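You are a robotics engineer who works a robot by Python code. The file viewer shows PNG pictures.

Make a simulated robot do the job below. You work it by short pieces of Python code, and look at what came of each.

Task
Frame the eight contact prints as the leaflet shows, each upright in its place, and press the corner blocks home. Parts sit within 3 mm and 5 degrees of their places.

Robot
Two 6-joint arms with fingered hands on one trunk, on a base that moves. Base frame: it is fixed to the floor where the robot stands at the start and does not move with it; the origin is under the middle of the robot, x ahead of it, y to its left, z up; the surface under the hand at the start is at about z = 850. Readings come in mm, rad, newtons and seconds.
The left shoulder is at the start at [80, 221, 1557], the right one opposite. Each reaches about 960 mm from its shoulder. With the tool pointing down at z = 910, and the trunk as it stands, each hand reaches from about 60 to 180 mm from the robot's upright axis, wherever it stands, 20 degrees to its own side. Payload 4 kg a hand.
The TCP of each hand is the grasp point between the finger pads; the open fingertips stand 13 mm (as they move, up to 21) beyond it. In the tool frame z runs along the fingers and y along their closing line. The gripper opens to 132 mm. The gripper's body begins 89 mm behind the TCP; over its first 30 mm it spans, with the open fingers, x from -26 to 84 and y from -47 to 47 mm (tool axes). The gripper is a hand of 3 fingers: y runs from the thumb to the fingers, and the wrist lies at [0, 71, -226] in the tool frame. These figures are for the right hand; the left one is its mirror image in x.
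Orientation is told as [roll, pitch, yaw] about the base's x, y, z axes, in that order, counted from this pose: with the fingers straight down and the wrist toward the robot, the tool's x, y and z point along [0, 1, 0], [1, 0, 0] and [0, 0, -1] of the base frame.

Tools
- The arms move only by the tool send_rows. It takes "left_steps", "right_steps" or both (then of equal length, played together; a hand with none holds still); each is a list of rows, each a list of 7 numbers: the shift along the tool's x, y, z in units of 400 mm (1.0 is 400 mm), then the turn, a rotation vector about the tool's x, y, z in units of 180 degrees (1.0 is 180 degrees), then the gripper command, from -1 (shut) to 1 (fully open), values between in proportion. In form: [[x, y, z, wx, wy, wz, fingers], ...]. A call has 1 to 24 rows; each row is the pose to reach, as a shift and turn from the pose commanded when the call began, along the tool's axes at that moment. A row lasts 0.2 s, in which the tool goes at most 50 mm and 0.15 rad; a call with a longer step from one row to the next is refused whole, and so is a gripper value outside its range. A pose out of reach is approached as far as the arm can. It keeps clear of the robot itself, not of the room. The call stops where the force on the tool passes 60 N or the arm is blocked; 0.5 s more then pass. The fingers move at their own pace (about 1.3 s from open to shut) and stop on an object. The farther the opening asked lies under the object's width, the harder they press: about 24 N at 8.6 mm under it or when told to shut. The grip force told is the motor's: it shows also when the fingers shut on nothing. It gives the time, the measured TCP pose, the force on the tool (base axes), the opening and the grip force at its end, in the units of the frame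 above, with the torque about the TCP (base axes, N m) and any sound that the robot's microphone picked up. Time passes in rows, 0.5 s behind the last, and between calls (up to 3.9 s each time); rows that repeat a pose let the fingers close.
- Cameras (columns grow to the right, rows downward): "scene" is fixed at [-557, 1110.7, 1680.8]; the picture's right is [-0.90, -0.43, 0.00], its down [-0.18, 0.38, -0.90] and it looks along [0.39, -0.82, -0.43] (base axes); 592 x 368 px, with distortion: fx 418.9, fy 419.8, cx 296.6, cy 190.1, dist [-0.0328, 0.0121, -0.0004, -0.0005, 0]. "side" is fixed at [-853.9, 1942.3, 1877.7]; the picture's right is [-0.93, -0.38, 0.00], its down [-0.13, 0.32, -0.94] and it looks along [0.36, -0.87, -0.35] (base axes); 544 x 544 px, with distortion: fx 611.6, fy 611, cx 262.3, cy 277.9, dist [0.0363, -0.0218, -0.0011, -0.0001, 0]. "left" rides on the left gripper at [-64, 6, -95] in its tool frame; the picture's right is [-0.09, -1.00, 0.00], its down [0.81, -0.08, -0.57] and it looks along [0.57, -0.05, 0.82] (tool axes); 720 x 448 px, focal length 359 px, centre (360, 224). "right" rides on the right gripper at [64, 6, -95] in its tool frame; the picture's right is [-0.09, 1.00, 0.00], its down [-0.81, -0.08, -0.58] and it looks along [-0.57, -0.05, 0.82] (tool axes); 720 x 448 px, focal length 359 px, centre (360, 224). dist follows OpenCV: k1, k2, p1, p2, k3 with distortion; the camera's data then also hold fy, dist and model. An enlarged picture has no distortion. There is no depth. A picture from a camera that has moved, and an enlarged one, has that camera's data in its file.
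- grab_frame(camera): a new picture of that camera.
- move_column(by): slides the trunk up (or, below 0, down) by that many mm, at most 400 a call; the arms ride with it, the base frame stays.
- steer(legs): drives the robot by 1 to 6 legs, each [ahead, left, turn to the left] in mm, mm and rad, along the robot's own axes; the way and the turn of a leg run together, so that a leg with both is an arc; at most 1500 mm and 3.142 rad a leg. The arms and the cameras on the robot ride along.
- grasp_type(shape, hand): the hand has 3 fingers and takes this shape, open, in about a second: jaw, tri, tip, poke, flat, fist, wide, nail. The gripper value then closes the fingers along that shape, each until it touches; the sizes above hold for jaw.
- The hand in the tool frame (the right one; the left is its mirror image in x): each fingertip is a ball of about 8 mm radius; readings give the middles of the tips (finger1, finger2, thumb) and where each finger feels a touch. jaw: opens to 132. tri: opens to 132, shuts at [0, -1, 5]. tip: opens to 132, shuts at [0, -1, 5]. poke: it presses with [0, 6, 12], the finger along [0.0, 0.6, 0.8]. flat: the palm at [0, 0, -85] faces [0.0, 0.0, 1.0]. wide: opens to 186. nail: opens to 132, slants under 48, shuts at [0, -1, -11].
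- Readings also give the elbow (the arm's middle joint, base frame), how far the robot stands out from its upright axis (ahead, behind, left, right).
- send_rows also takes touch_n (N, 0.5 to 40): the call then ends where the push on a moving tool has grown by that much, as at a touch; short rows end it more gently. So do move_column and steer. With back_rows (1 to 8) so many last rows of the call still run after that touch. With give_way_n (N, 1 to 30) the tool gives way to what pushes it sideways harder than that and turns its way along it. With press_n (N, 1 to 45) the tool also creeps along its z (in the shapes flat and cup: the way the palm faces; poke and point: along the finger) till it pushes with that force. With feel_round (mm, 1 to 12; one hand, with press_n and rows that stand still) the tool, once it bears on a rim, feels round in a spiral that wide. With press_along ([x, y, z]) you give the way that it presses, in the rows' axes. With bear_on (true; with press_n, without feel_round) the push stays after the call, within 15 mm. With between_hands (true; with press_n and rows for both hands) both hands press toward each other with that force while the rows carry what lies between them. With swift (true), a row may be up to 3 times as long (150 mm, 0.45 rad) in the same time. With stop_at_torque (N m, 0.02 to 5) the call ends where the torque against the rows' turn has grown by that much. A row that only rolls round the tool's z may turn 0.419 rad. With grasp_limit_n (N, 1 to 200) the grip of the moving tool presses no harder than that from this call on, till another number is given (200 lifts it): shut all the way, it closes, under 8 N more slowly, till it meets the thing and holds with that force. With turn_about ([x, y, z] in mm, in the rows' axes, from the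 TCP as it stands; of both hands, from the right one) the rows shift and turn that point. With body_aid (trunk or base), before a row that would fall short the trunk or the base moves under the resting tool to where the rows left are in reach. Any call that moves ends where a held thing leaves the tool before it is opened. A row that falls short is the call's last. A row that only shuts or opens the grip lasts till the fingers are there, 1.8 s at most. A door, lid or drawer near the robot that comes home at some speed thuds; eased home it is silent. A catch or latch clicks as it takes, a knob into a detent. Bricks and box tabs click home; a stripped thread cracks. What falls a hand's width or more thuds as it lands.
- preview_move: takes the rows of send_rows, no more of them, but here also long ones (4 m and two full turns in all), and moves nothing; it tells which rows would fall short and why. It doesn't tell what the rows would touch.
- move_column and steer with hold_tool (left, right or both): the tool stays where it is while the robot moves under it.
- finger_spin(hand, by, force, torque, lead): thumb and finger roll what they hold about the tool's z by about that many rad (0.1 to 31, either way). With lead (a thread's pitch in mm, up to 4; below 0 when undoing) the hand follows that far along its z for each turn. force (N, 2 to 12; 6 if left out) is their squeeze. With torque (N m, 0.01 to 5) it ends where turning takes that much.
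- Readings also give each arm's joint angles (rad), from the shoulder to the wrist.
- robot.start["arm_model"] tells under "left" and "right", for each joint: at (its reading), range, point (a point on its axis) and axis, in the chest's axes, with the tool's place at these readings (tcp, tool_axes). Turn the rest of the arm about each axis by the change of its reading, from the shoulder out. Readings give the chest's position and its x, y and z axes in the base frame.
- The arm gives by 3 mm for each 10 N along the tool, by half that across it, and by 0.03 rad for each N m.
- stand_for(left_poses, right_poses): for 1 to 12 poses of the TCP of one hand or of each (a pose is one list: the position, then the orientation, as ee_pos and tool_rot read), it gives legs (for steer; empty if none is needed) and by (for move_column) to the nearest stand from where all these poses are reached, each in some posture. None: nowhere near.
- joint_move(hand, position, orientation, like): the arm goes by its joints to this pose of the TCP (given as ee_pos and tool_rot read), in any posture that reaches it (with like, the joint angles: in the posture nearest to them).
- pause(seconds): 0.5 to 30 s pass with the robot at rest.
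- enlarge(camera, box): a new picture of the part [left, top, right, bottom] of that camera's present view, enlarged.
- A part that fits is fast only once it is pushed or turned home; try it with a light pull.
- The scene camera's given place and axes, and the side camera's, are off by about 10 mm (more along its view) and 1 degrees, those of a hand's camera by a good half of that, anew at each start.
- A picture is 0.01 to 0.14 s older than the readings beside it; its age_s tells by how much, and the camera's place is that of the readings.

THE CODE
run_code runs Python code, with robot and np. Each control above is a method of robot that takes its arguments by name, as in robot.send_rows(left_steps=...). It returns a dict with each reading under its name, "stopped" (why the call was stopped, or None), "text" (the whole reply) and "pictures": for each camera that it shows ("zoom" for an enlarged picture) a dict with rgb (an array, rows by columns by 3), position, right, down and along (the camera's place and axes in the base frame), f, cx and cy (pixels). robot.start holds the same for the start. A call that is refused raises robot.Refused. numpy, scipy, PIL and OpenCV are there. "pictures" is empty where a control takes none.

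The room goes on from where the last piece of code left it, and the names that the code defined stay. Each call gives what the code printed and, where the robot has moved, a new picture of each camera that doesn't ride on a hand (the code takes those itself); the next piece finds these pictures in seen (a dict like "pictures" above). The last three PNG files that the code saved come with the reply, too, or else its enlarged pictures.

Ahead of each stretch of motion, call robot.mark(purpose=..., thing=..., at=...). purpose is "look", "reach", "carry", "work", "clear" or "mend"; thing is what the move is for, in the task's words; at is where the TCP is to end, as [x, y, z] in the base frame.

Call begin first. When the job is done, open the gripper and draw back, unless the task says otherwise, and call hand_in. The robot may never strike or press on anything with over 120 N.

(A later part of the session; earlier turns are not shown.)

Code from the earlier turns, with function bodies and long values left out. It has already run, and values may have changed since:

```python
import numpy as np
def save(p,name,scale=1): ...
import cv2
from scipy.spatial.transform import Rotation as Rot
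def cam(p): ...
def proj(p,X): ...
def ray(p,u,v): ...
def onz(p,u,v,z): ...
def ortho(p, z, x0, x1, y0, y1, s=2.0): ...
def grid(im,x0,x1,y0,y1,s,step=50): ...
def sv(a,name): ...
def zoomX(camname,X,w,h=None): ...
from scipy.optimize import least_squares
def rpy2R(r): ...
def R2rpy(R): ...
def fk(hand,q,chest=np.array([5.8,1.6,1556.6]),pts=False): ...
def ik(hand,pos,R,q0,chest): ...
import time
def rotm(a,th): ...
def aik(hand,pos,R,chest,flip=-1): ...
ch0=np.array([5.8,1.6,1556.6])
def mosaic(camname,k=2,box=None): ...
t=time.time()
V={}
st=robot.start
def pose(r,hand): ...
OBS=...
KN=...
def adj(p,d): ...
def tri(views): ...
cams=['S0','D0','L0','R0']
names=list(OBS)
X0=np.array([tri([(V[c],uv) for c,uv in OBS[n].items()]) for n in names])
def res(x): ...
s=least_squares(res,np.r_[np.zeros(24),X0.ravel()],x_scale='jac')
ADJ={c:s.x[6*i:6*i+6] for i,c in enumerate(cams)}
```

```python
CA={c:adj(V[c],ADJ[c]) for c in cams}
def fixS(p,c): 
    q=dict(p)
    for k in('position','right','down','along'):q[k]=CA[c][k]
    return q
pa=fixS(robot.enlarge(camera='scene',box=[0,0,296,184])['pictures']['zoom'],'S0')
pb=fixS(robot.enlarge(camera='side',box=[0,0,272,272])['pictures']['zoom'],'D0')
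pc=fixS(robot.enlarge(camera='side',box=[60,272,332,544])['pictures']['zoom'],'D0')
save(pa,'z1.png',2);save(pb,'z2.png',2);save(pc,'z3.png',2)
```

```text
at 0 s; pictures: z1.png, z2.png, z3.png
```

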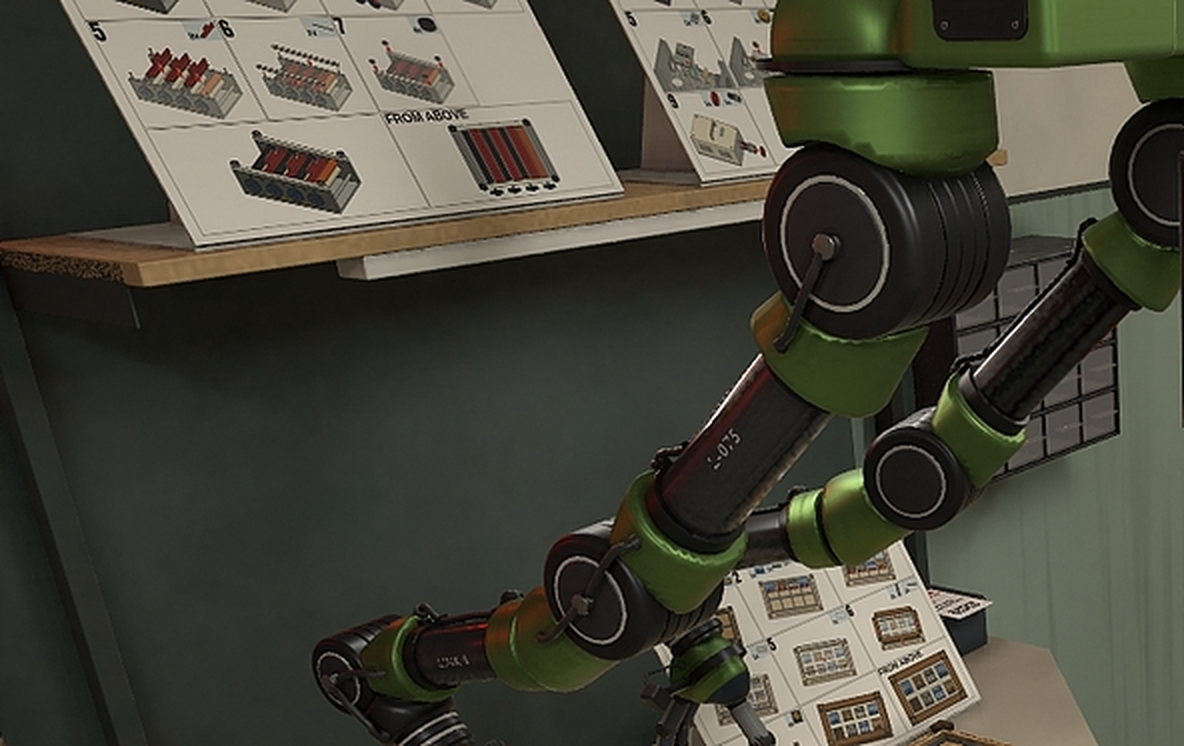

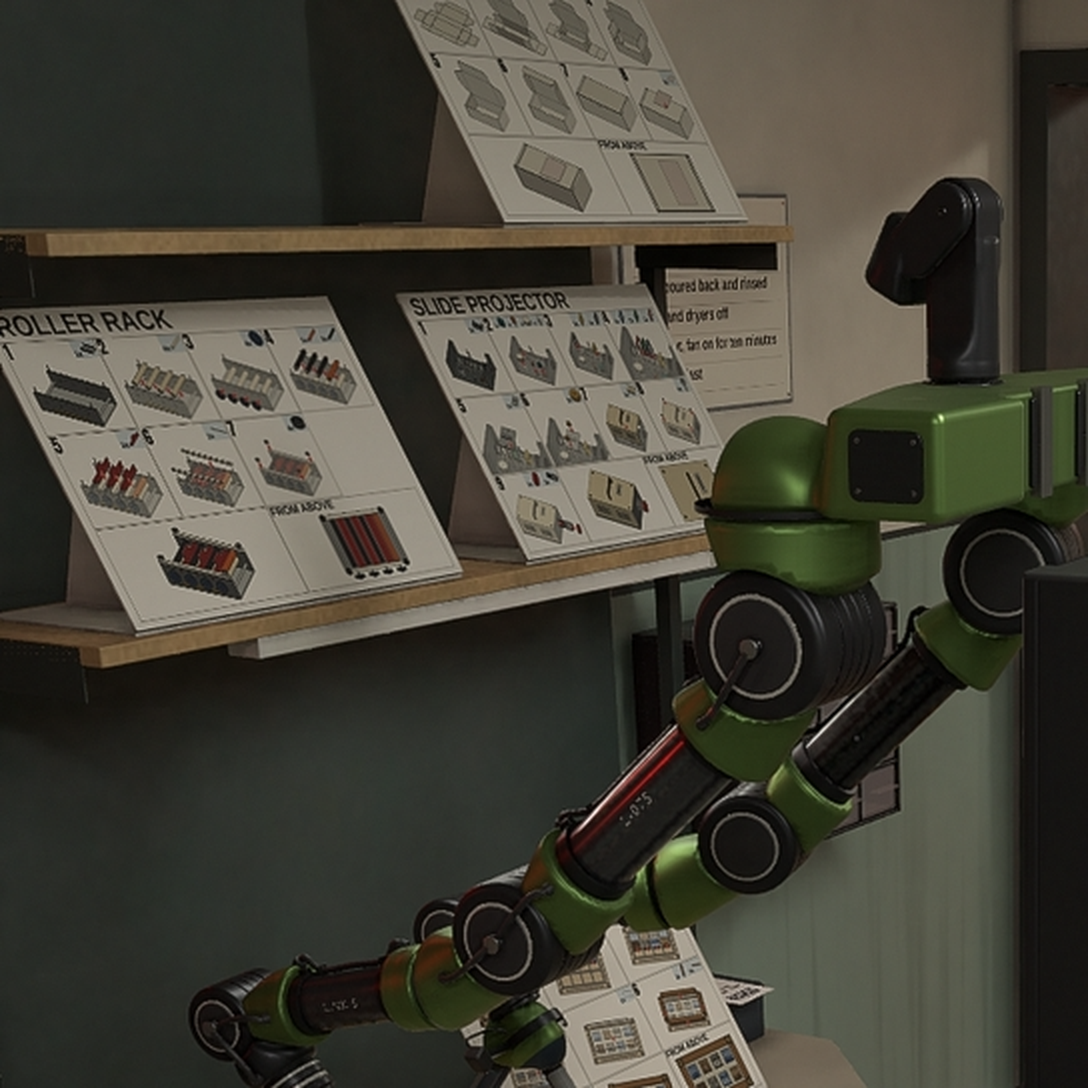

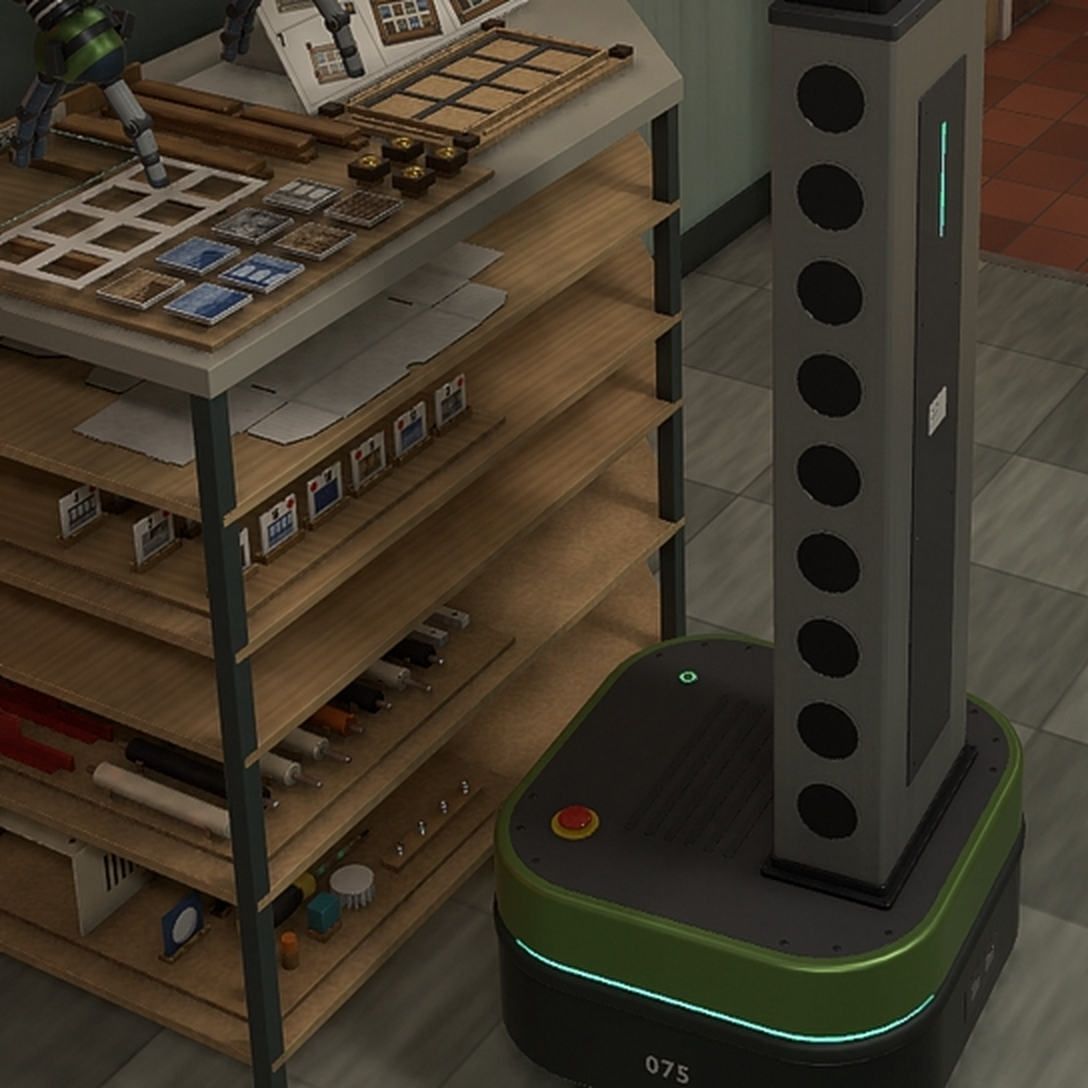

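```python
print('shelf',tri([(pa,(135/2,287/2)),(pb,(103/2,668/2))]),'lamp',tri([(pa,(365/2,281/2)),(pb,(258/2,659/2))]))
th=np.radians(-5.3);F=np.array([468,-278.]);U=np.array([np.cos(th),np.sin(th)]);W_=np.array([-np.sin(th),np.cos(th)])
def fr(u,v,z): return np.r_[F+u*U+v*W_,z]
def cell(r,c,z=875): return fr(35-70*r,99-66*c,z)
def side(hand,P,yaw,ch):
    q,mg=aik(hand,P,rpy2R([0,0,np.radians(yaw)]),ch); return q,mg
ops=[('bs','right',[483,226,875],-95),('c00','right',cell(0,0),-95),('c02','right',cell(0,2),-185),('bm','right',[414,304,875],-95),('c03','right',cell(0,3),-95),
('c10','right',cell(1,0),-95),('ba','right',[408,227,875],-95),('c12','right',cell(1,2),-5),('ss','right',[490,303,875],-95),('c13','right',cell(1,3),-95),
('mat','right',[598,193,878],-95),('matP','right',fr(0,0,875),-95),
('matL','left',[598,193,878],175),('glass','left',[757,180,878],175),('glassP','left',fr(0,0,878),175),
('railA','right',[675,25,875],-95),('railB','right',[670,-35,875],-95),('nearP','right',fr(-85,0,875),-185),('farP','right',fr(85,0,875),-185),
('sh1','right',[575,-80,875],-95),('sh2','right',[735,-95,875],-95),('sh2+','right',[735,-95,875],85),('rightP','right',fr(0,-146,875),-95),('leftP+','right',fr(0,146,875),85),('leftP','right',fr(0,146,875),-95),
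('blk','right',[380,-40,890],-95),('blk','right',[380,-40,890],-185),('bFL','right',fr(85,146,890),-185),('bFR','right',fr(85,-146,890),-185),('bNL','right',fr(-85,146,890),-185),('bNR','right',fr(-85,-146,890),-185)]
for n,h,P,yaw in ops:
    s=f'{n:7s}{yaw:5d}'
    for by in(0,60,100,140):
        ok=[]
        for dz in range(-400,31,10):
            q,mg=side(h,P,yaw,ch0+[0,by,dz])
            if mg>0.03 and q[3]>0.3: ok.append((dz,q[6]))
        s+=' | '+(f'{ok[0][0]:4d}..{ok[-1][0]:4d} q7 {ok[-1][1]:5.2f}' if ok else ' '*19)
    print(s)
```

```text
shelf [ 683.728307    331.6555049  1505.19030242] lamp [ 689.54990631  132.15891011 1480.55169366]
bs       -95 | -400..  10 q7  1.88 | -400..  30 q7  1.89 | -400..  30 q7  1.89 | -400..  30 q7  1.86
c00      -95 | -240..  30 q7  1.41 | -200..  30 q7  1.30 | -180..  30 q7  1.22 | -150..  30 q7  1.15
c02     -185 | -130..  30 q7  2.89 | -390..  30 q7  2.65 | -400..  30 q7  2.51 | -400..  30 q7  2.39
bm       -95 | -400.. -10 q7  2.17 | -400..  30 q7  2.09 | -400..  30 q7  2.11 | -400..  30 q7  2.09
c03      -95 | -120..  30 q7  1.04 | -100..  30 q7  0.92 | -100..  30 q7  0.81 | -100..   0 q7  0.80
c10      -95 | -230..  30 q7  1.44 | -180..  30 q7  1.31 | -150..  30 q7  1.23 | -120..  30 q7  1.15
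ba       -95 | -400..  30 q7  2.13 | -400..  30 q7  2.11 | -400..  30 q7  2.06 | -380..  30 q7  2.00
c12       -5 |                     |   30..  30 q7 -0.27 |   20..  30 q7 -0.35 |   10..  30 q7 -0.41
ss       -95 | -400.. -70 q7  2.11 | -400.. -10 q7  1.93 | -400..  20 q7  1.84 | -400..  30 q7  1.86
c13      -95 |  -80..  30 q7  1.03 |  -60..  30 q7  0.92 |  -60..  30 q7  0.84 |  -50..  30 q7  0.76
mat      -95 | -400.. -80 q7  1.85 | -400.. -40 q7  1.77 | -400.. -10 q7  1.63 | -400..  10 q7  1.54
matP     -95 | -160..  30 q7  1.23 | -120..  30 q7  1.12 | -100..  30 q7  1.04 |  -90..  30 q7  0.97
matL     175 |                     |                     | -210..  30 q7 -2.83 | -390..  30 q7 -2.68
glass    175 |                     |                     | -170.. -90 q7 -2.89 | -390..-110 q7 -2.80
glassP   175 | -400.. -40 q7 -1.80 | -400..-120 q7 -1.84 | -400..-200 q7 -1.91 | -400..-330 q7 -2.01
railA    -95 | -400.. -80 q7  1.59 | -400.. -60 q7  1.51 | -400.. -50 q7  1.45 | -400.. -50 q7  1.43
railB    -95 | -400.. -50 q7  1.47 | -400.. -40 q7  1.41 | -380.. -40 q7  1.38 | -350.. -40 q7  1.33
nearP   -185 |                     | -320..  30 q7  2.62 | -360..  30 q7  2.44 | -370..  30 q7  2.30
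farP    -185 |                     | -250..  30 q7  2.81 | -400..  30 q7  2.66 | -400..  30 q7  2.53
sh1      -95 | -340..  30 q7  1.49 | -300..  30 q7  1.41 | -270..  30 q7  1.35 | -250..  30 q7  1.28
sh2      -95 | -400..-150 q7  1.53 | -400..-150 q7  1.48 | -400..-150 q7  1.42 | -400..-160 q7  1.39
sh2+      85 | -340..-250 q7 -1.21 | -340..-210 q7 -1.25 | -360..-190 q7 -1.27 | -370..-180 q7 -1.31
rightP   -95 |  -80..  30 q7  0.95 |  -70..  30 q7  0.83 |  -70..  30 q7  0.73 |  -80..   0 q7  0.70
leftP+    85 | -100..  30 q7 -1.05 | -140..  30 q7 -1.16 | -160..  30 q7 -1.24 | -190..  30 q7 -1.31
leftP    -95 | -270..  30 q7  1.51 | -220..  30 q7  1.40 | -190..  30 q7  1.32 | -170..  30 q7  1.25
blk      -95 | -300..  30 q7  1.81 | -260..  30 q7  1.65 | -230..  30 q7  1.55 | -200..  30 q7  1.44
blk     -185 | -340..  30 q7 -2.13 | -320..  30 q7 -2.31 | -280..  30 q7 -2.48 | -270..  30 q7 -2.70
bFL     -185 | -380..  30 q7 -2.69 |  -90..  30 q7 -2.91 |                     |                    
bFR     -185 | -400..  30 q7  2.53 | -400..  30 q7  2.36 | -400..  30 q7  2.24 | -400..  30 q7  2.10
bNL     -185 | -330..  30 q7 -2.45 | -290..  30 q7 -2.75 |                     |                    
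bNR     -185 | -350..  30 q7  2.28 | -350..  30 q7  2.14 | -350..  30 q7  2.06 | -360..  30 q7  2.00
at 0 s; pictures: none, as the robot has not moved
```

```python
LOG=[]
def show(r,hands=('right',)):
    print('t',r.get('time'),'stopped',r.get('stopped'),'chest',r.get('chest position'),'base',r.get('robot x, y, heading'))
    for h in hands:
        print(' ',h,r[h+'_ee_pos'],np.round(np.degrees(r[h+'_tool_rot']),2),'F',r[h+'_contact_force'],'M',r[h+'_wrist_torque'],'w',r[h+'_gripper_width'],'gf',r[h+'_grip_force'])
        print('   tips',r[h+'_fingertips'],'q',r[h+'_joint angles'])
    known=set(robot.start.keys())
    for k in r:
        if k not in known: print('  *',k,r[k])
robot.mark(purpose='reach',thing='contact prints',at=[593,12,942])
last=robot.steer(legs=[[8,105,0]]);LOG.append(last)
print(last['text'])
def snap(key,hand,k=2):
    p=mosaic(hand,k);T,Rt=pose(last,hand);p['T']=T;p['Rt']=Rt;p['tips']=np.array(last[hand+'_fingertips']);p['q']=last[hand+'_joint angles'];V[key]=p
    print(key,'cam in tool',np.round(Rt.T@(p['position']-T),2),np.round(Rt.T@p['right'],4),np.round(Rt.T@p['along'],4))
    return p
save(snap('L1','left'),'l.png');save(snap('R1','right'),'r.png')
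```

```text
time: 2.0
left_ee_pos: [608.1, 322.7, 942.7]
left_tool_rot: [0.0, 0.005, 0.001]
left_contact_force: [-0.2, 1.1, 0.6]
left_wrist_torque: [0.04, 0.01, -0.01]
left_gripper_width: 132.0
left_grip_force: 0.1
left_shape: jaw
left_fingertips: [[-11.7, 74.2, 5.0], [12.0, 74.3, 5.2], [0.3, -75.3, 4.0]]
left_joint angles: [0.0, 0.682, 0.0, 0.644, 0.0, -2.023, 0.0]
left_elbow: [354.8, 324.9, 1290.2]
right_ee_pos: [591.1, 9.3, 942.1]
right_tool_rot: [-0.001, 0.002, -0.002]
right_contact_force: [-0.7, 0.1, 0.4]
right_wrist_torque: [-0.01, -0.01, 0.0]
right_gripper_width: 131.9
right_grip_force: 0.1
right_shape: jaw
right_fingertips: [[11.7, 73.6, 5.7], [-11.8, 74.5, 4.4], [0.0, -75.3, 3.4]]
right_joint angles: [-0.22, 0.663, 0.0, 0.679, 0.155, -2.023, 0.239]
right_elbow: [338.6, -58.3, 1284.5]
trunk travel left (down, up): [-809.0, 31.0]
robot x, y, heading: [4.5, 98.4, 0.002]
stands out: [727.0, 290.0, 292.0, 307.0]
chest position: [13.4, 101.6, 1557.2]
chest axes: [[1.0, -0.0002, -0.0034], [0.0002, 1.0, 0.0005], [0.0034, -0.0005, 1.0]]
L1 cam in tool [-61.61   5.37 -94.03] [-0.0905 -0.9959  0.0011] [ 0.5713 -0.0509  0.8192]
R1 cam in tool [ 63.02   6.08 -95.68] [-9.120e-02  9.959e-01  4.000e-04] [-0.572  -0.0527  0.8186]
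at 2 s; pictures: scene, side, l.png, r.png
```

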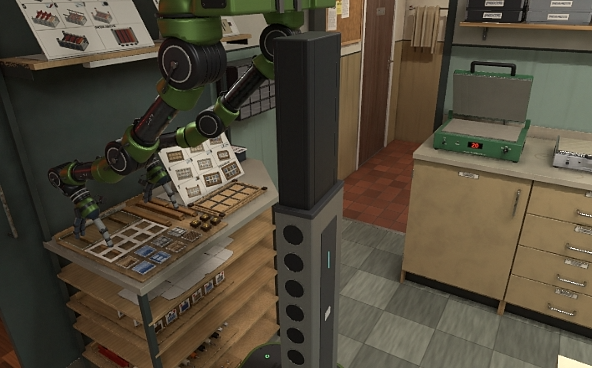

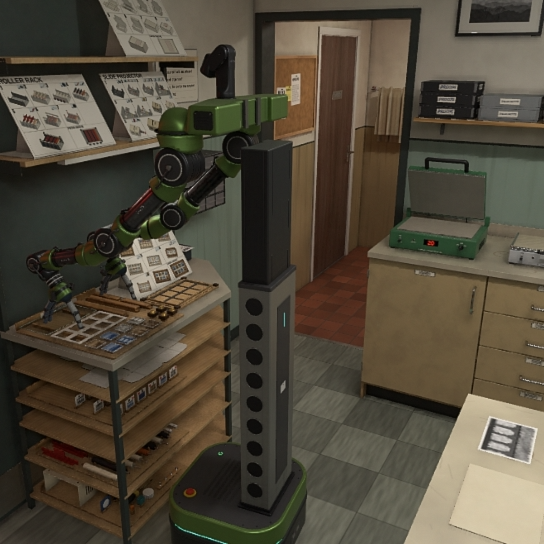

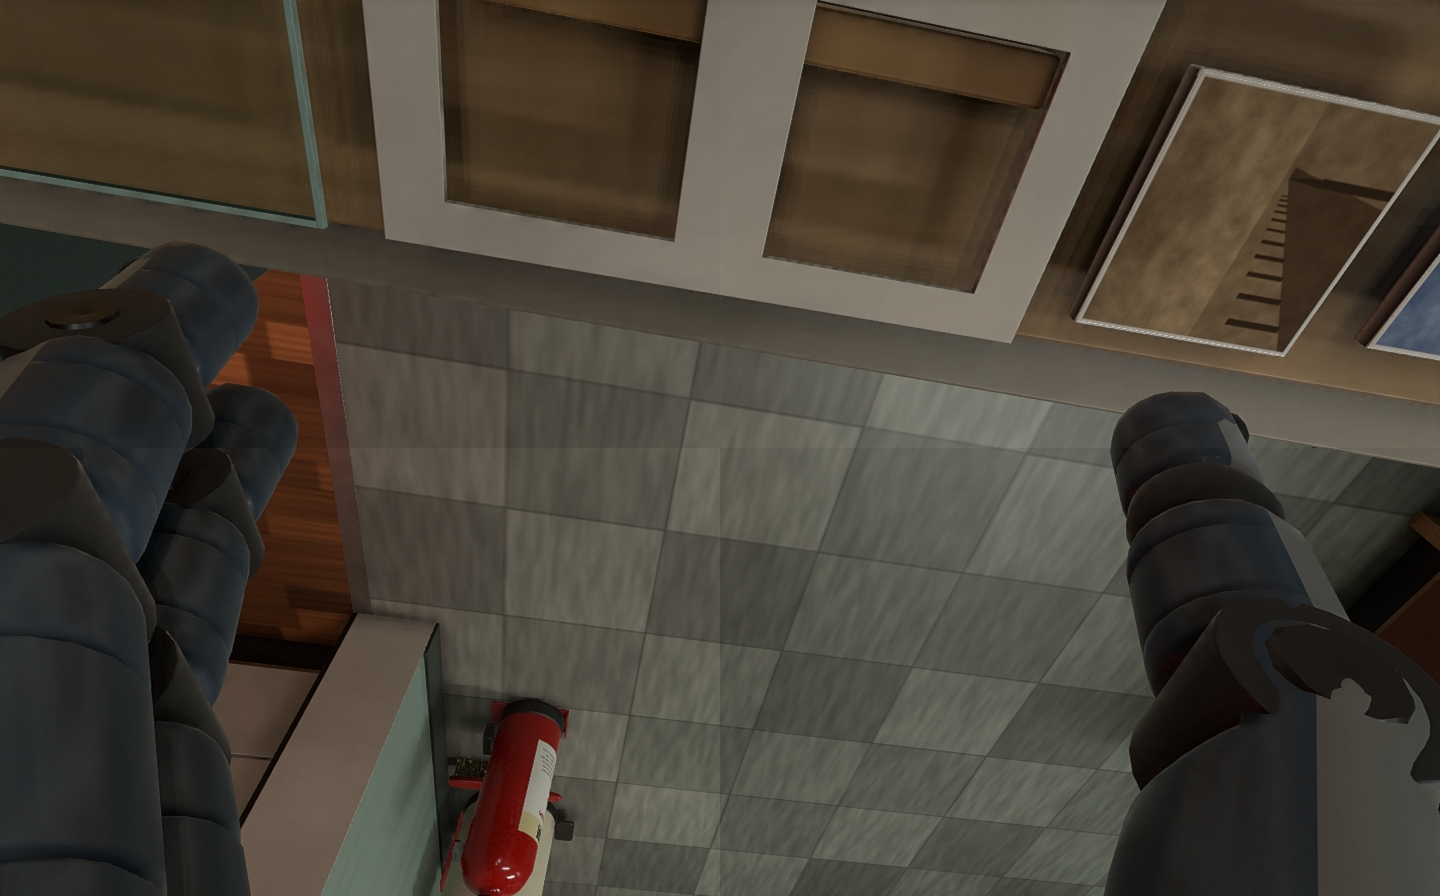

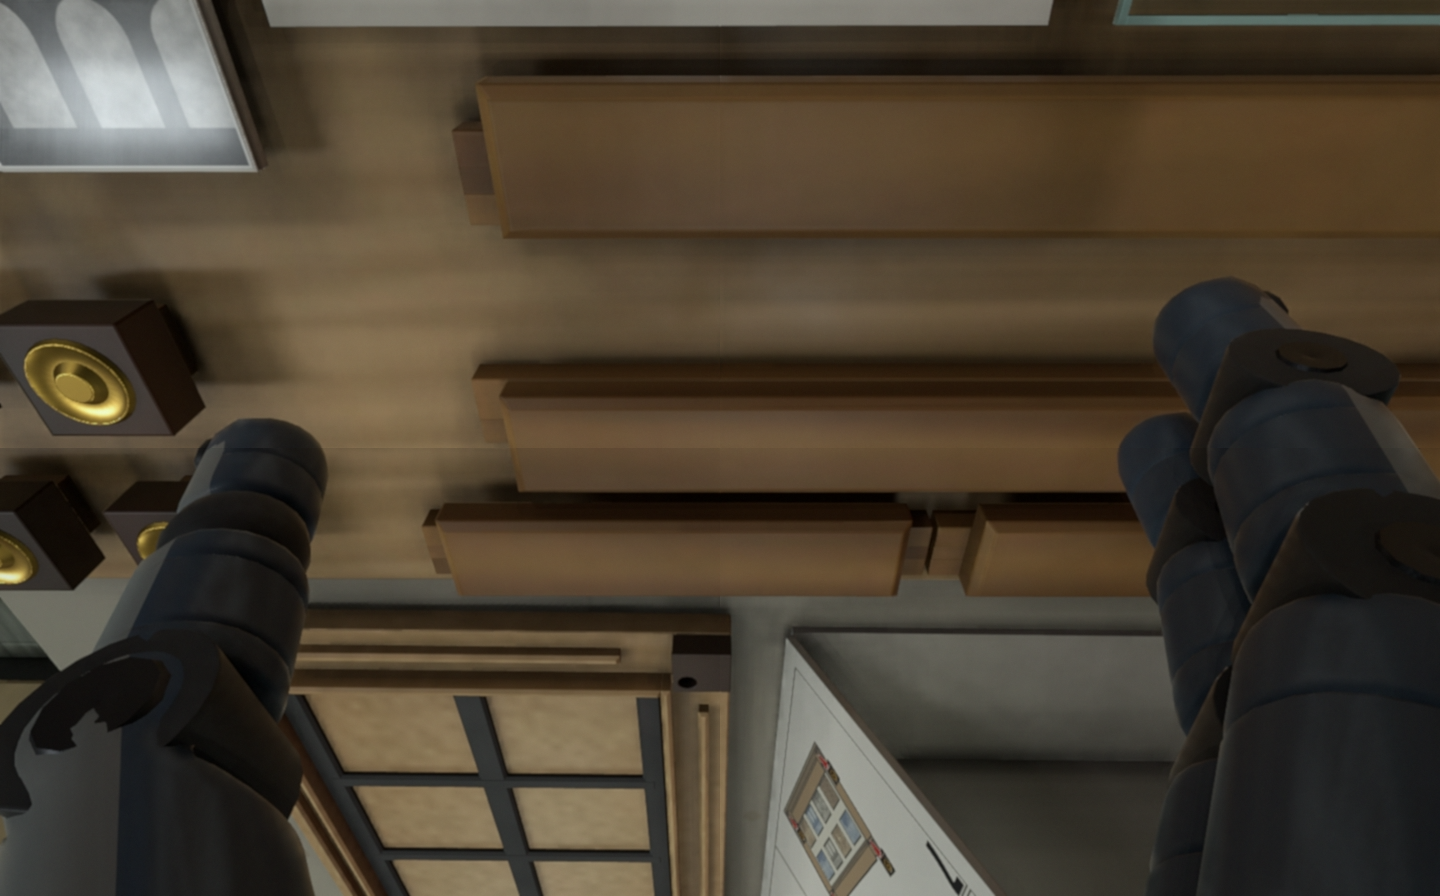

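```python
V['S1']=fixS(mosaic('scene',6,[150,125,248,210]),'S0');V['D1']=fixS(mosaic('side',6,[110,225,200,305]),'D0')
save(V['S1'],'z1.png',2);save(V['D1'],'z2.png',2)
```

```text
at 2 s; pictures: z1.png, z2.png
```

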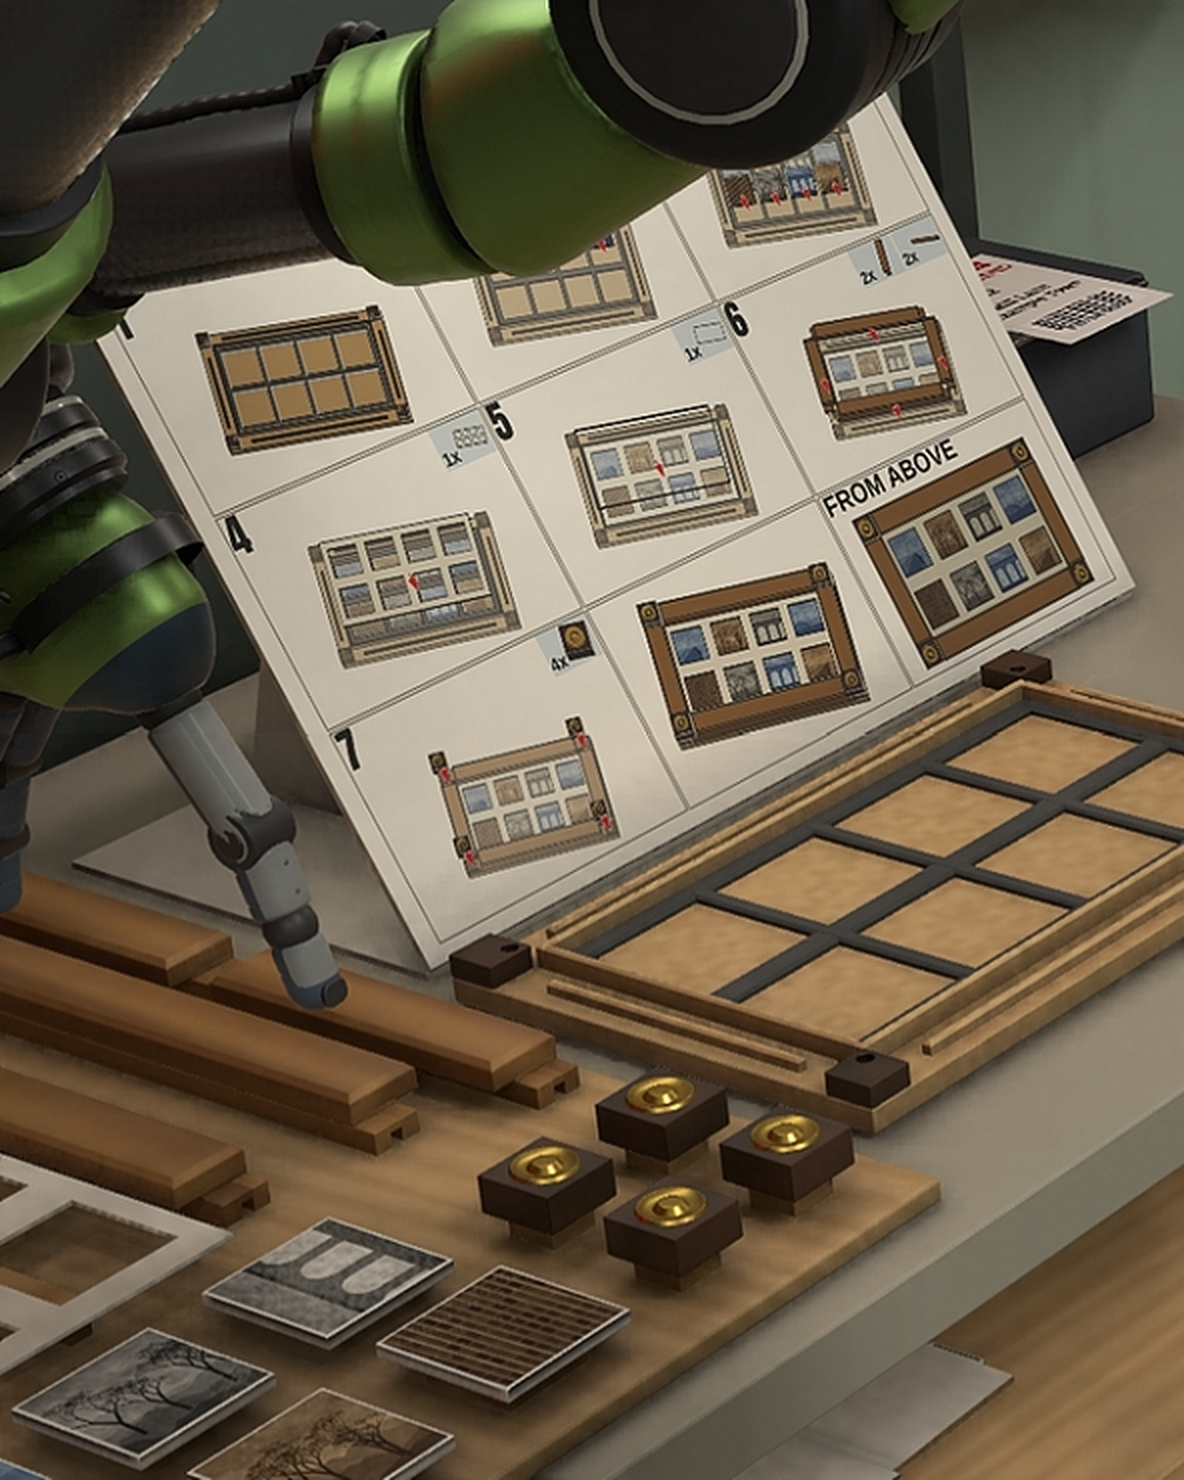

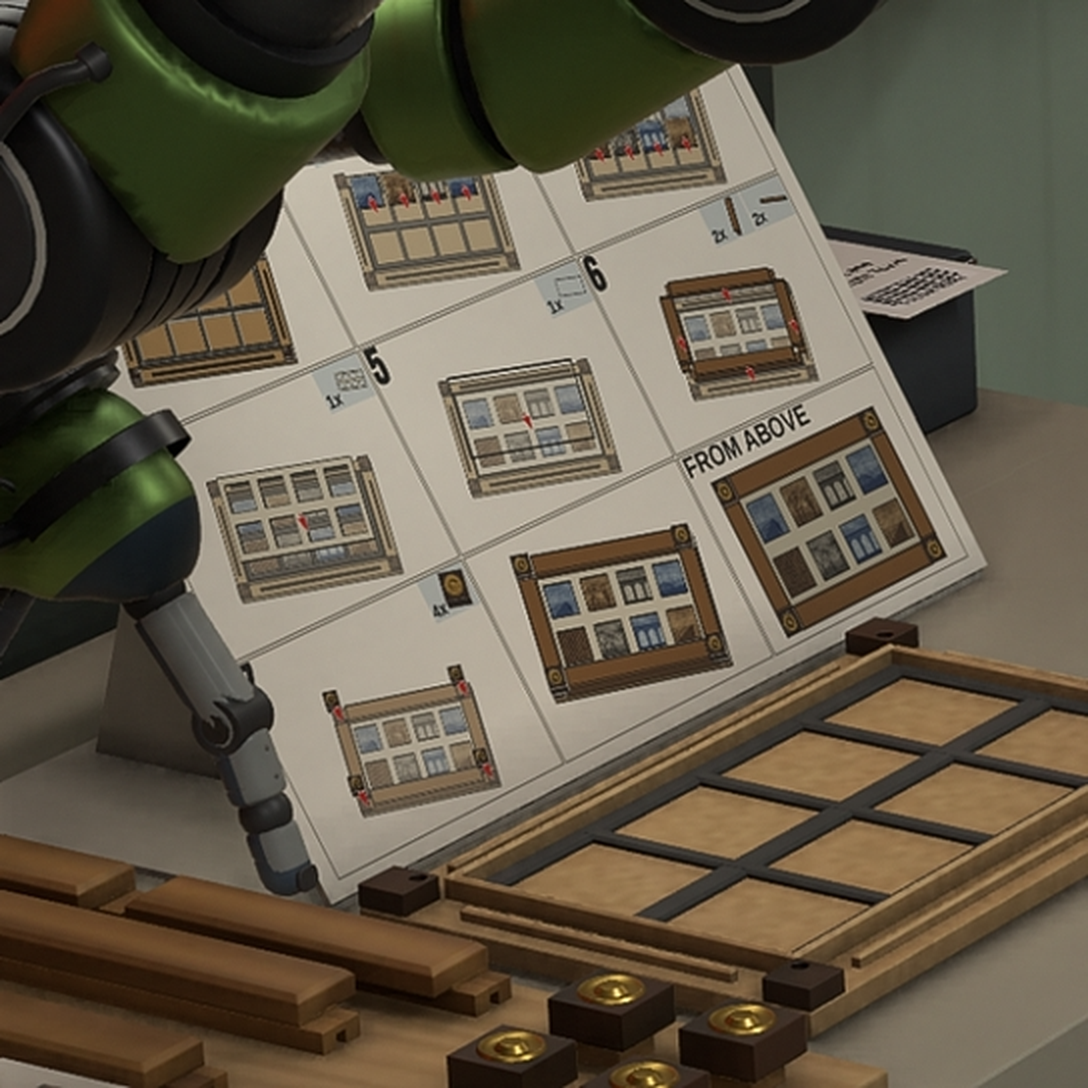

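```python
def P6(x,y,z,yaw,roll=0,pitch=0): return np.array([x,y,z,roll,pitch,yaw],float)   # degrees
def R6(p): return rpy2R(np.radians(p[3:6]))
def meas6(r,hand,ref=None):
    a=np.degrees(r[hand+'_tool_rot'])
    if ref is not None: a[2]+=360*np.round((ref[5]-a[2])/360)
    return np.r_[r[hand+'_ee_pos'],a]
def dense(wps,blend):
    wps=[np.array(w,float) for w in wps];pts=[wps[0]]
    for i in range(1,len(wps)-1):
        a,b,c=wps[i-1],wps[i],wps[i+1]
        la=max(np.linalg.norm((b-a)[:3]),1e-6);lc=max(np.linalg.norm((c-b)[:3]),1e-6)
        bl=blend[i-1] if hasattr(blend,'__len__') else blend
        s=b+(a-b)*min(bl/la,.5 if i>1 else .8);e=b+(c-b)*min(bl/lc,.5 if i<len(wps)-2 else .8)
        pts+=list(np.linspace(pts[-1],s,30)[1:])
        pts+=[(1-t)**2*s+2*t*(1-t)*b+t*t*e for t in np.linspace(0,1,30)[1:]]
    pts+=list(np.linspace(pts[-1],wps[-1],30)[1:])
    return np.array(pts)
def timed(wps,v=42,w=7.6,blend=30,n=None,ease=(2.5,3)):
    D=dense(wps,blend);d=np.diff(D,axis=0)
    c=np.maximum(np.linalg.norm(d[:,:3],axis=1)/v,np.linalg.norm(d[:,3:6],axis=1)/w)+1e-9
    s=np.r_[0,np.cumsum(c)];L=s[-1]
    def prof(N):
        k=np.arange(N)+.5;return np.minimum(1,np.minimum(k/ease[0] if ease[0] else 1,(N-k)/ease[1] if ease[1] else 1))*np.ones(N)
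    N=1
    while prof(N).sum()<L:N+=1
    if n: N=max(N,n)
    sp=np.cumsum(prof(N));sp*=L/sp[-1]
    return np.stack([np.interp(sp,s,D[:,j]) for j in range(D.shape[1])],-1)
def g(wmm,full=132): return float(np.clip(2*wmm/full-1,-1,1))
CMD={h:np.r_[meas6(last,h),1.0] for h in('left','right')}
def torows(hand,poses):
    c=CMD[hand];Rc=R6(c);rows=[]
    for p in poses:
        rows.append([float(x) for x in np.r_[Rc.T@(p[:3]-c[:3])/400,Rot.from_matrix(Rc.T@R6(p)).as_rotvec()/np.pi,np.clip(p[6],-1,1)]])
    return rows
def W7(x,y,z,yaw,gr,roll=0,pitch=0): return np.array([x,y,z,roll,pitch,yaw,gr],float)
def check(hand,poses,ch=None):
    ch=np.array(last['chest position']) if ch is None else ch
    out=[]
    for p in poses:
        q,mg=aik(hand,p[:3],R6(p),ch);out.append((round(mg,2),None if q is None else round(q[3],2)))
    return ' '.join(f'{a}/{b}' for a,b in out)
def send(right=None,left=None,preview=False,quiet=False,**kw):
    global last
    a={}
    if right is not None:a['right_steps']=torows('right',right)
    if left is not None:a['left_steps']=torows('left',left)
    if preview:
        print(robot.preview_move(**a)['text']);return
    r=robot.send_rows(**a,**kw);last=r;LOG.append(r)
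    for h,ps in(('right',right),('left',left)):
        if ps is None: continue
        if r['stopped'] is None: CMD[h]=np.array(ps[-1],float)
        else: CMD[h]=np.r_[meas6(r,h,ps[-1]),ps[-1][6]]
        print(h,'meas-cmd',np.round(meas6(r,h,ps[-1])-np.array(ps[-1])[:6],2))
    if not quiet: show(r,[h for h,ps in(('right',right),('left',left)) if ps is not None])
    return r
print(CMD)
pl=timed([CMD['left'],W7(590,420,950,-45,1),W7(460,610,1010,-95,1)],blend=60)
pr=timed([CMD['right'],W7(515,70,948,-85,g(75))],n=len(pl))
pl=timed([CMD['left'],W7(590,420,950,-45,1),W7(460,610,1010,-95,1)],blend=60,n=len(pr))
print(len(pl),len(pr));print(check('left',pl));print(check('right',pr))
send(right=pr,left=pl,preview=True)
```

```text
{'left': array([6.08100000e+02, 3.22700000e+02, 9.42700000e+02, 0.00000000e+00,
       2.86478898e-01, 5.72957795e-02, 1.00000000e+00]), 'right': array([ 5.91100000e+02,  9.30000000e+00,  9.42100000e+02, -5.72957795e-02,
        1.14591559e-01, -1.14591559e-01,  1.00000000e+00])}
16 16
0.01/0.59 -0.0/0.62 -0.01/0.68 -0.01/0.74 0.0/0.8 0.03/0.88 0.06/0.97 0.1/1.07 0.16/1.18 0.22/1.31 0.3/1.42 0.39/1.51 0.49/1.59 0.56/1.65 0.61/1.68 0.62/1.69
0.01/0.63 0.0/0.68 -0.0/0.75 0.01/0.82 0.02/0.89 0.05/0.95 0.08/1.02 0.12/1.08 0.17/1.14 0.22/1.2 0.28/1.25 0.35/1.31 0.41/1.36 0.47/1.4 0.51/1.42 0.52/1.43
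left hand would fall short: row 3, 4, 5 (row 3: joint 5 at its end (1 is at the shoulder); short by 16.0 mm and 0.122 rad; another posture of the arm reaches the last pose; with body_aid the robot looks for a place from which the rows are in reach)
right hand would fall short: row 3 (row 3: joint 5 at its end (1 is at the shoulder); short by 8.0 mm and 0.105 rad; another posture of the arm reaches the last pose; with body_aid the robot looks for a place from which the rows are in reach)
left fingertips at the last pose, as now bent (base frame): [[440.0, 538.0, 1005.0], [464.0, 535.0, 1005.0], [465.0, 685.0, 1006.0]]
right fingertips at the last pose, as now bent (base frame): [[532.0, -3.0, 944.0], [508.0, -5.0, 944.0], [507.0, 144.0, 945.0]]
at 2 s; pictures: scene, side
```

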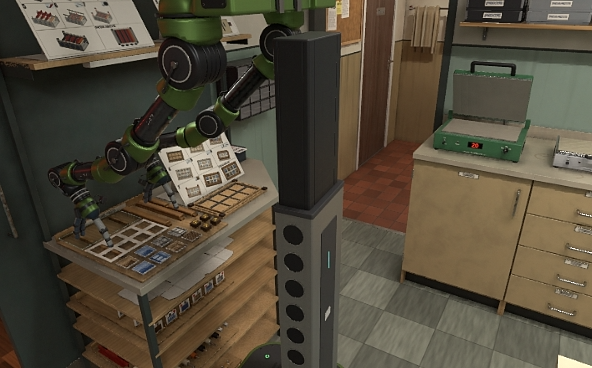

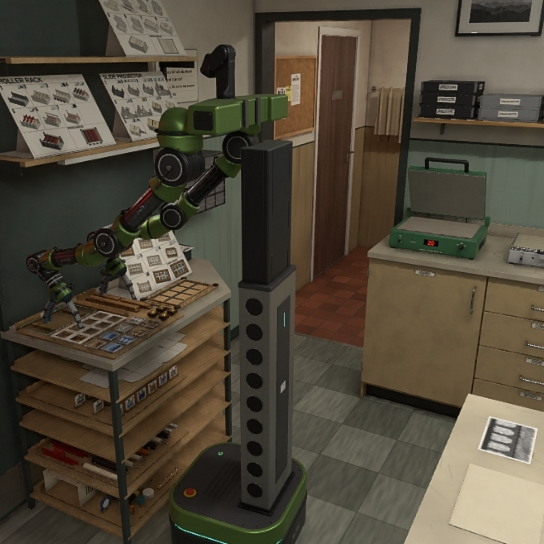

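```python
np.set_printoptions(suppress=True,linewidth=200)
wl=[CMD['left'],W7(598,370,946,-22,1,pitch=-7),W7(460,610,1010,-95,1)]
wr=[CMD['right'],W7(572,24,944,-22,g(118),pitch=-6),W7(515,70,948,-85,g(75))]
pl=timed(wl,blend=40);pr=timed(wr,n=len(pl),blend=15);pl=timed(wl,blend=40,n=len(pr))
print(len(pl),len(pr));print(check('left',pl));print(check('right',pr))
send(right=pr,left=pl,preview=True)
for z in (880,):
  for c in (cell(1,2,z),):
    ps=[wr[1],wr[2],W7(430,-100,930,-85,0),W7(c[0],c[1],z+20,-45,0),W7(*c,-5,0)]
    print(check('right',ps));send(right=ps,preview=True)
ps=[wr[1],wr[2],W7(*cell(1,3,920),-95,0),W7(*cell(1,3,882),-95,0)]
print(check('right',ps));send(right=ps,preview=True)
ps=[wr[1],wr[2],W7(490,303,920,-95,0),W7(490,303,882,-95,0)]
print(check('right',ps));send(right=ps,left=[wl[1],wl[2],wl[2],wl[2]],preview=True)
```

```text
16 16
0.0/0.62 -0.02/0.71 -0.03/0.84 -0.02/0.95 -0.01/1.04 0.01/1.13 0.04/1.21 0.08/1.29 0.14/1.36 0.22/1.43 0.3/1.5 0.39/1.56 0.48/1.62 0.56/1.66 0.61/1.68 0.62/1.69
0.01/0.65 -0.0/0.74 -0.0/0.85 0.02/0.94 0.04/1.01 0.07/1.06 0.1/1.1 0.14/1.14 0.19/1.18 0.24/1.23 0.29/1.27 0.35/1.32 0.42/1.36 0.47/1.4 0.51/1.42 0.52/1.43
left hand would fall short: row 2, 3, 4, 5, 6, 7, 8, 9, 10, 11, 12, 13, 14, 15, 16 (row 2: joint 5 at its end (1 is at the shoulder); short by 9.0 mm and 0.07 rad; another posture of the arm reaches the last pose; with body_aid the robot looks for a place from which the rows are in reach)
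right hand would fall short: row 2, 3 (row 2: joint 5 at its end (1 is at the shoulder); short by 4.0 mm and 0.052 rad; another posture of the arm reaches the last pose; with body_aid the robot looks for a place from which the rows are in reach)
left fingertips at the last pose, as now bent (base frame): [[440.0, 538.0, 1005.0], [464.0, 535.0, 1005.0], [465.0, 685.0, 1006.0]]
right fingertips at the last pose, as now bent (base frame): [[532.0, -3.0, 944.0], [508.0, -5.0, 944.0], [507.0, 144.0, 945.0]]
0.04/1.02 0.52/1.43 0.26/1.69 -0.13/1.23 -0.04/1.16
right hand would fall short: row 1, 4, 5 (row 1: joint 5 at its end (1 is at the shoulder); short by 21.0 mm and 0.332 rad; no clear posture reaches the last pose from here; it does with the base 71.0 mm ahead and 71.0 to the left; it does with the tool turned by [0.175, -0.192, 0.0] rad about the base axes; with body_aid the robot looks for a place from which the rows are in reach)
right fingertips at the last pose, as now bent (base frame): [[504.0, -302.0, 876.0], [502.0, -326.0, 876.0], [355.0, -302.0, 877.0]]
0.04/1.02 0.52/1.43 0.06/1.29 0.16/1.14
right hand would fall short: row 1 (row 1: joint 5 at its end (1 is at the shoulder); short by 21.0 mm and 0.332 rad; another posture of the arm reaches the last pose; with body_aid the robot looks for a place from which the rows are in reach)
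right fingertips at the last pose, as now bent (base frame): [[429.0, -449.0, 878.0], [405.0, -446.0, 878.0], [430.0, -299.0, 879.0]]
0.04/1.02 0.52/1.43 0.85/0.96 0.71/0.75
left hand would fall short: row 1, 2, 3 (row 1: joint 5 at its end (1 is at the shoulder); short by 45.0 mm and 0.367 rad; another posture of the arm reaches the last pose; with body_aid the robot looks for a place from which the rows are in reach)
right hand would fall short: row 1 (row 1: joint 5 at its end (1 is at the shoulder); short by 21.0 mm and 0.332 rad; another posture of the arm reaches the last pose; with body_aid the robot looks for a place from which the rows are in reach)
left fingertips at the last pose, as now bent (base frame): [[440.0, 538.0, 1005.0], [464.0, 535.0, 1005.0], [465.0, 685.0, 1006.0]]
right fingertips at the last pose, as now bent (base frame): [[494.0, 228.0, 879.0], [470.0, 230.0, 879.0], [495.0, 377.0, 880.0]]
at 2 s; pictures: scene, side
```

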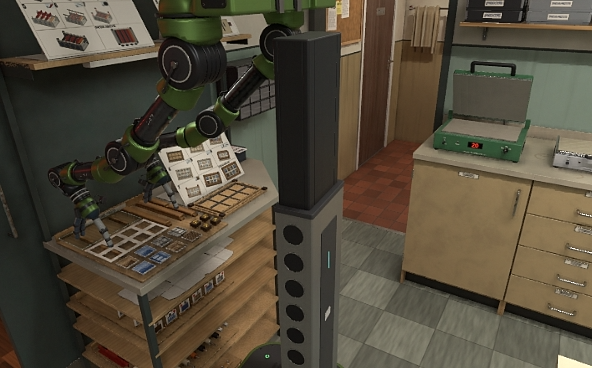

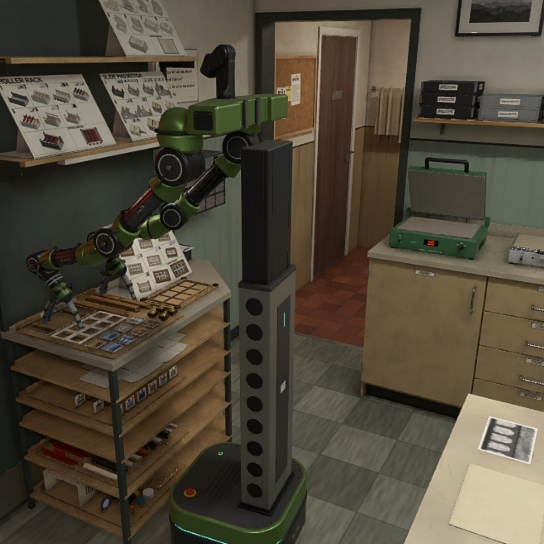

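```python
def pp(P,yaw): 
    y=(yaw+180)%360-180
    return [float(x) for x in P]+[0,0,float(np.radians(y))]
print(robot.stand_for(right_poses=[pp(cell(1,2,882),-5)])['text'])
print(robot.stand_for(right_poses=[pp(cell(1,2,882),-5),pp([408,227,882],-95),pp([490,303,882],-95),pp(cell(1,3,882),-95),pp(cell(0,3,882),-95),pp(cell(0,2,882),-185)])['text'])
print(robot.stand_for(left_poses=[pp([757,180,880],175),pp(fr(0,0,880),175)])['text'])
chn=np.array(last['chest position'])
for dx in(0,-30,-60,-90):
  for dy in(0,50,100):
    s=f'{dx} {dy}: '
    for dz in(0,30):
        for z in(882,905):
            q,mg=aik('right',cell(1,2,z),rpy2R([0,0,np.radians(-5)]),chn+[dx,dy,dz]);s+=f' dz{dz} z{z} {mg:.2f}/{q[3] if q is not None else -1:.2f}'
    print(s)
```

```text
legs: [[0.0, 0.0, 0.524]]
by: 0.0
legs: [[0.0, 0.0, 0.524]]
by: 0.0
legs: [[0.0, -150.0, 0.0], [0.0, 0.0, -0.524]]
by: -200.0
0 0:  dz0 z882 -0.05/1.17 dz0 z905 -0.12/1.26 dz30 z882 0.05/1.03 dz30 z905 -0.03/1.14
0 50:  dz0 z882 0.01/1.06 dz0 z905 -0.07/1.16 dz30 z882 0.12/0.90 dz30 z905 0.03/1.03
0 100:  dz0 z882 0.08/0.91 dz0 z905 0.00/1.02 dz30 z882 0.21/0.72 dz30 z905 0.11/0.87
-30 0:  dz0 z882 -0.02/1.04 dz0 z905 -0.10/1.14 dz30 z882 0.09/0.88 dz30 z905 0.01/1.00
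-30 50:  dz0 z882 0.04/0.92 dz0 z905 -0.04/1.03 dz30 z882 0.17/0.73 dz30 z905 0.07/0.88
-30 100:  dz0 z882 0.13/0.74 dz0 z905 0.04/0.88 dz30 z882 0.31/0.45 dz30 z905 0.17/0.69
-60 0:  dz0 z882 0.03/0.88 dz0 z905 -0.06/1.00 dz30 z882 0.16/0.68 dz30 z905 0.06/0.84
-60 50:  dz0 z882 0.11/0.73 dz0 z905 0.01/0.87 dz30 z882 0.29/0.44 dz30 z905 0.14/0.68
-60 100:  dz0 z882 0.25/0.45 dz0 z905 0.11/0.68 dz30 z882 -0.34/-1.00 dz30 z905 0.27/0.31
-90 0:  dz0 z882 0.11/0.67 dz0 z905 0.00/0.82 dz30 z882 -0.21/-1.00 dz30 z905 0.15/0.61
-90 50:  dz0 z882 0.24/0.41 dz0 z905 0.09/0.66 dz30 z882 -0.36/-1.00 dz30 z905 -0.21/-1.00
-90 100:  dz0 z882 -0.35/-1.00 dz0 z905 -0.21/-1.00 dz30 z882 -0.54/-1.00 dz30 z905 -0.39/-1.00
at 2 s; pictures: scene, side
```

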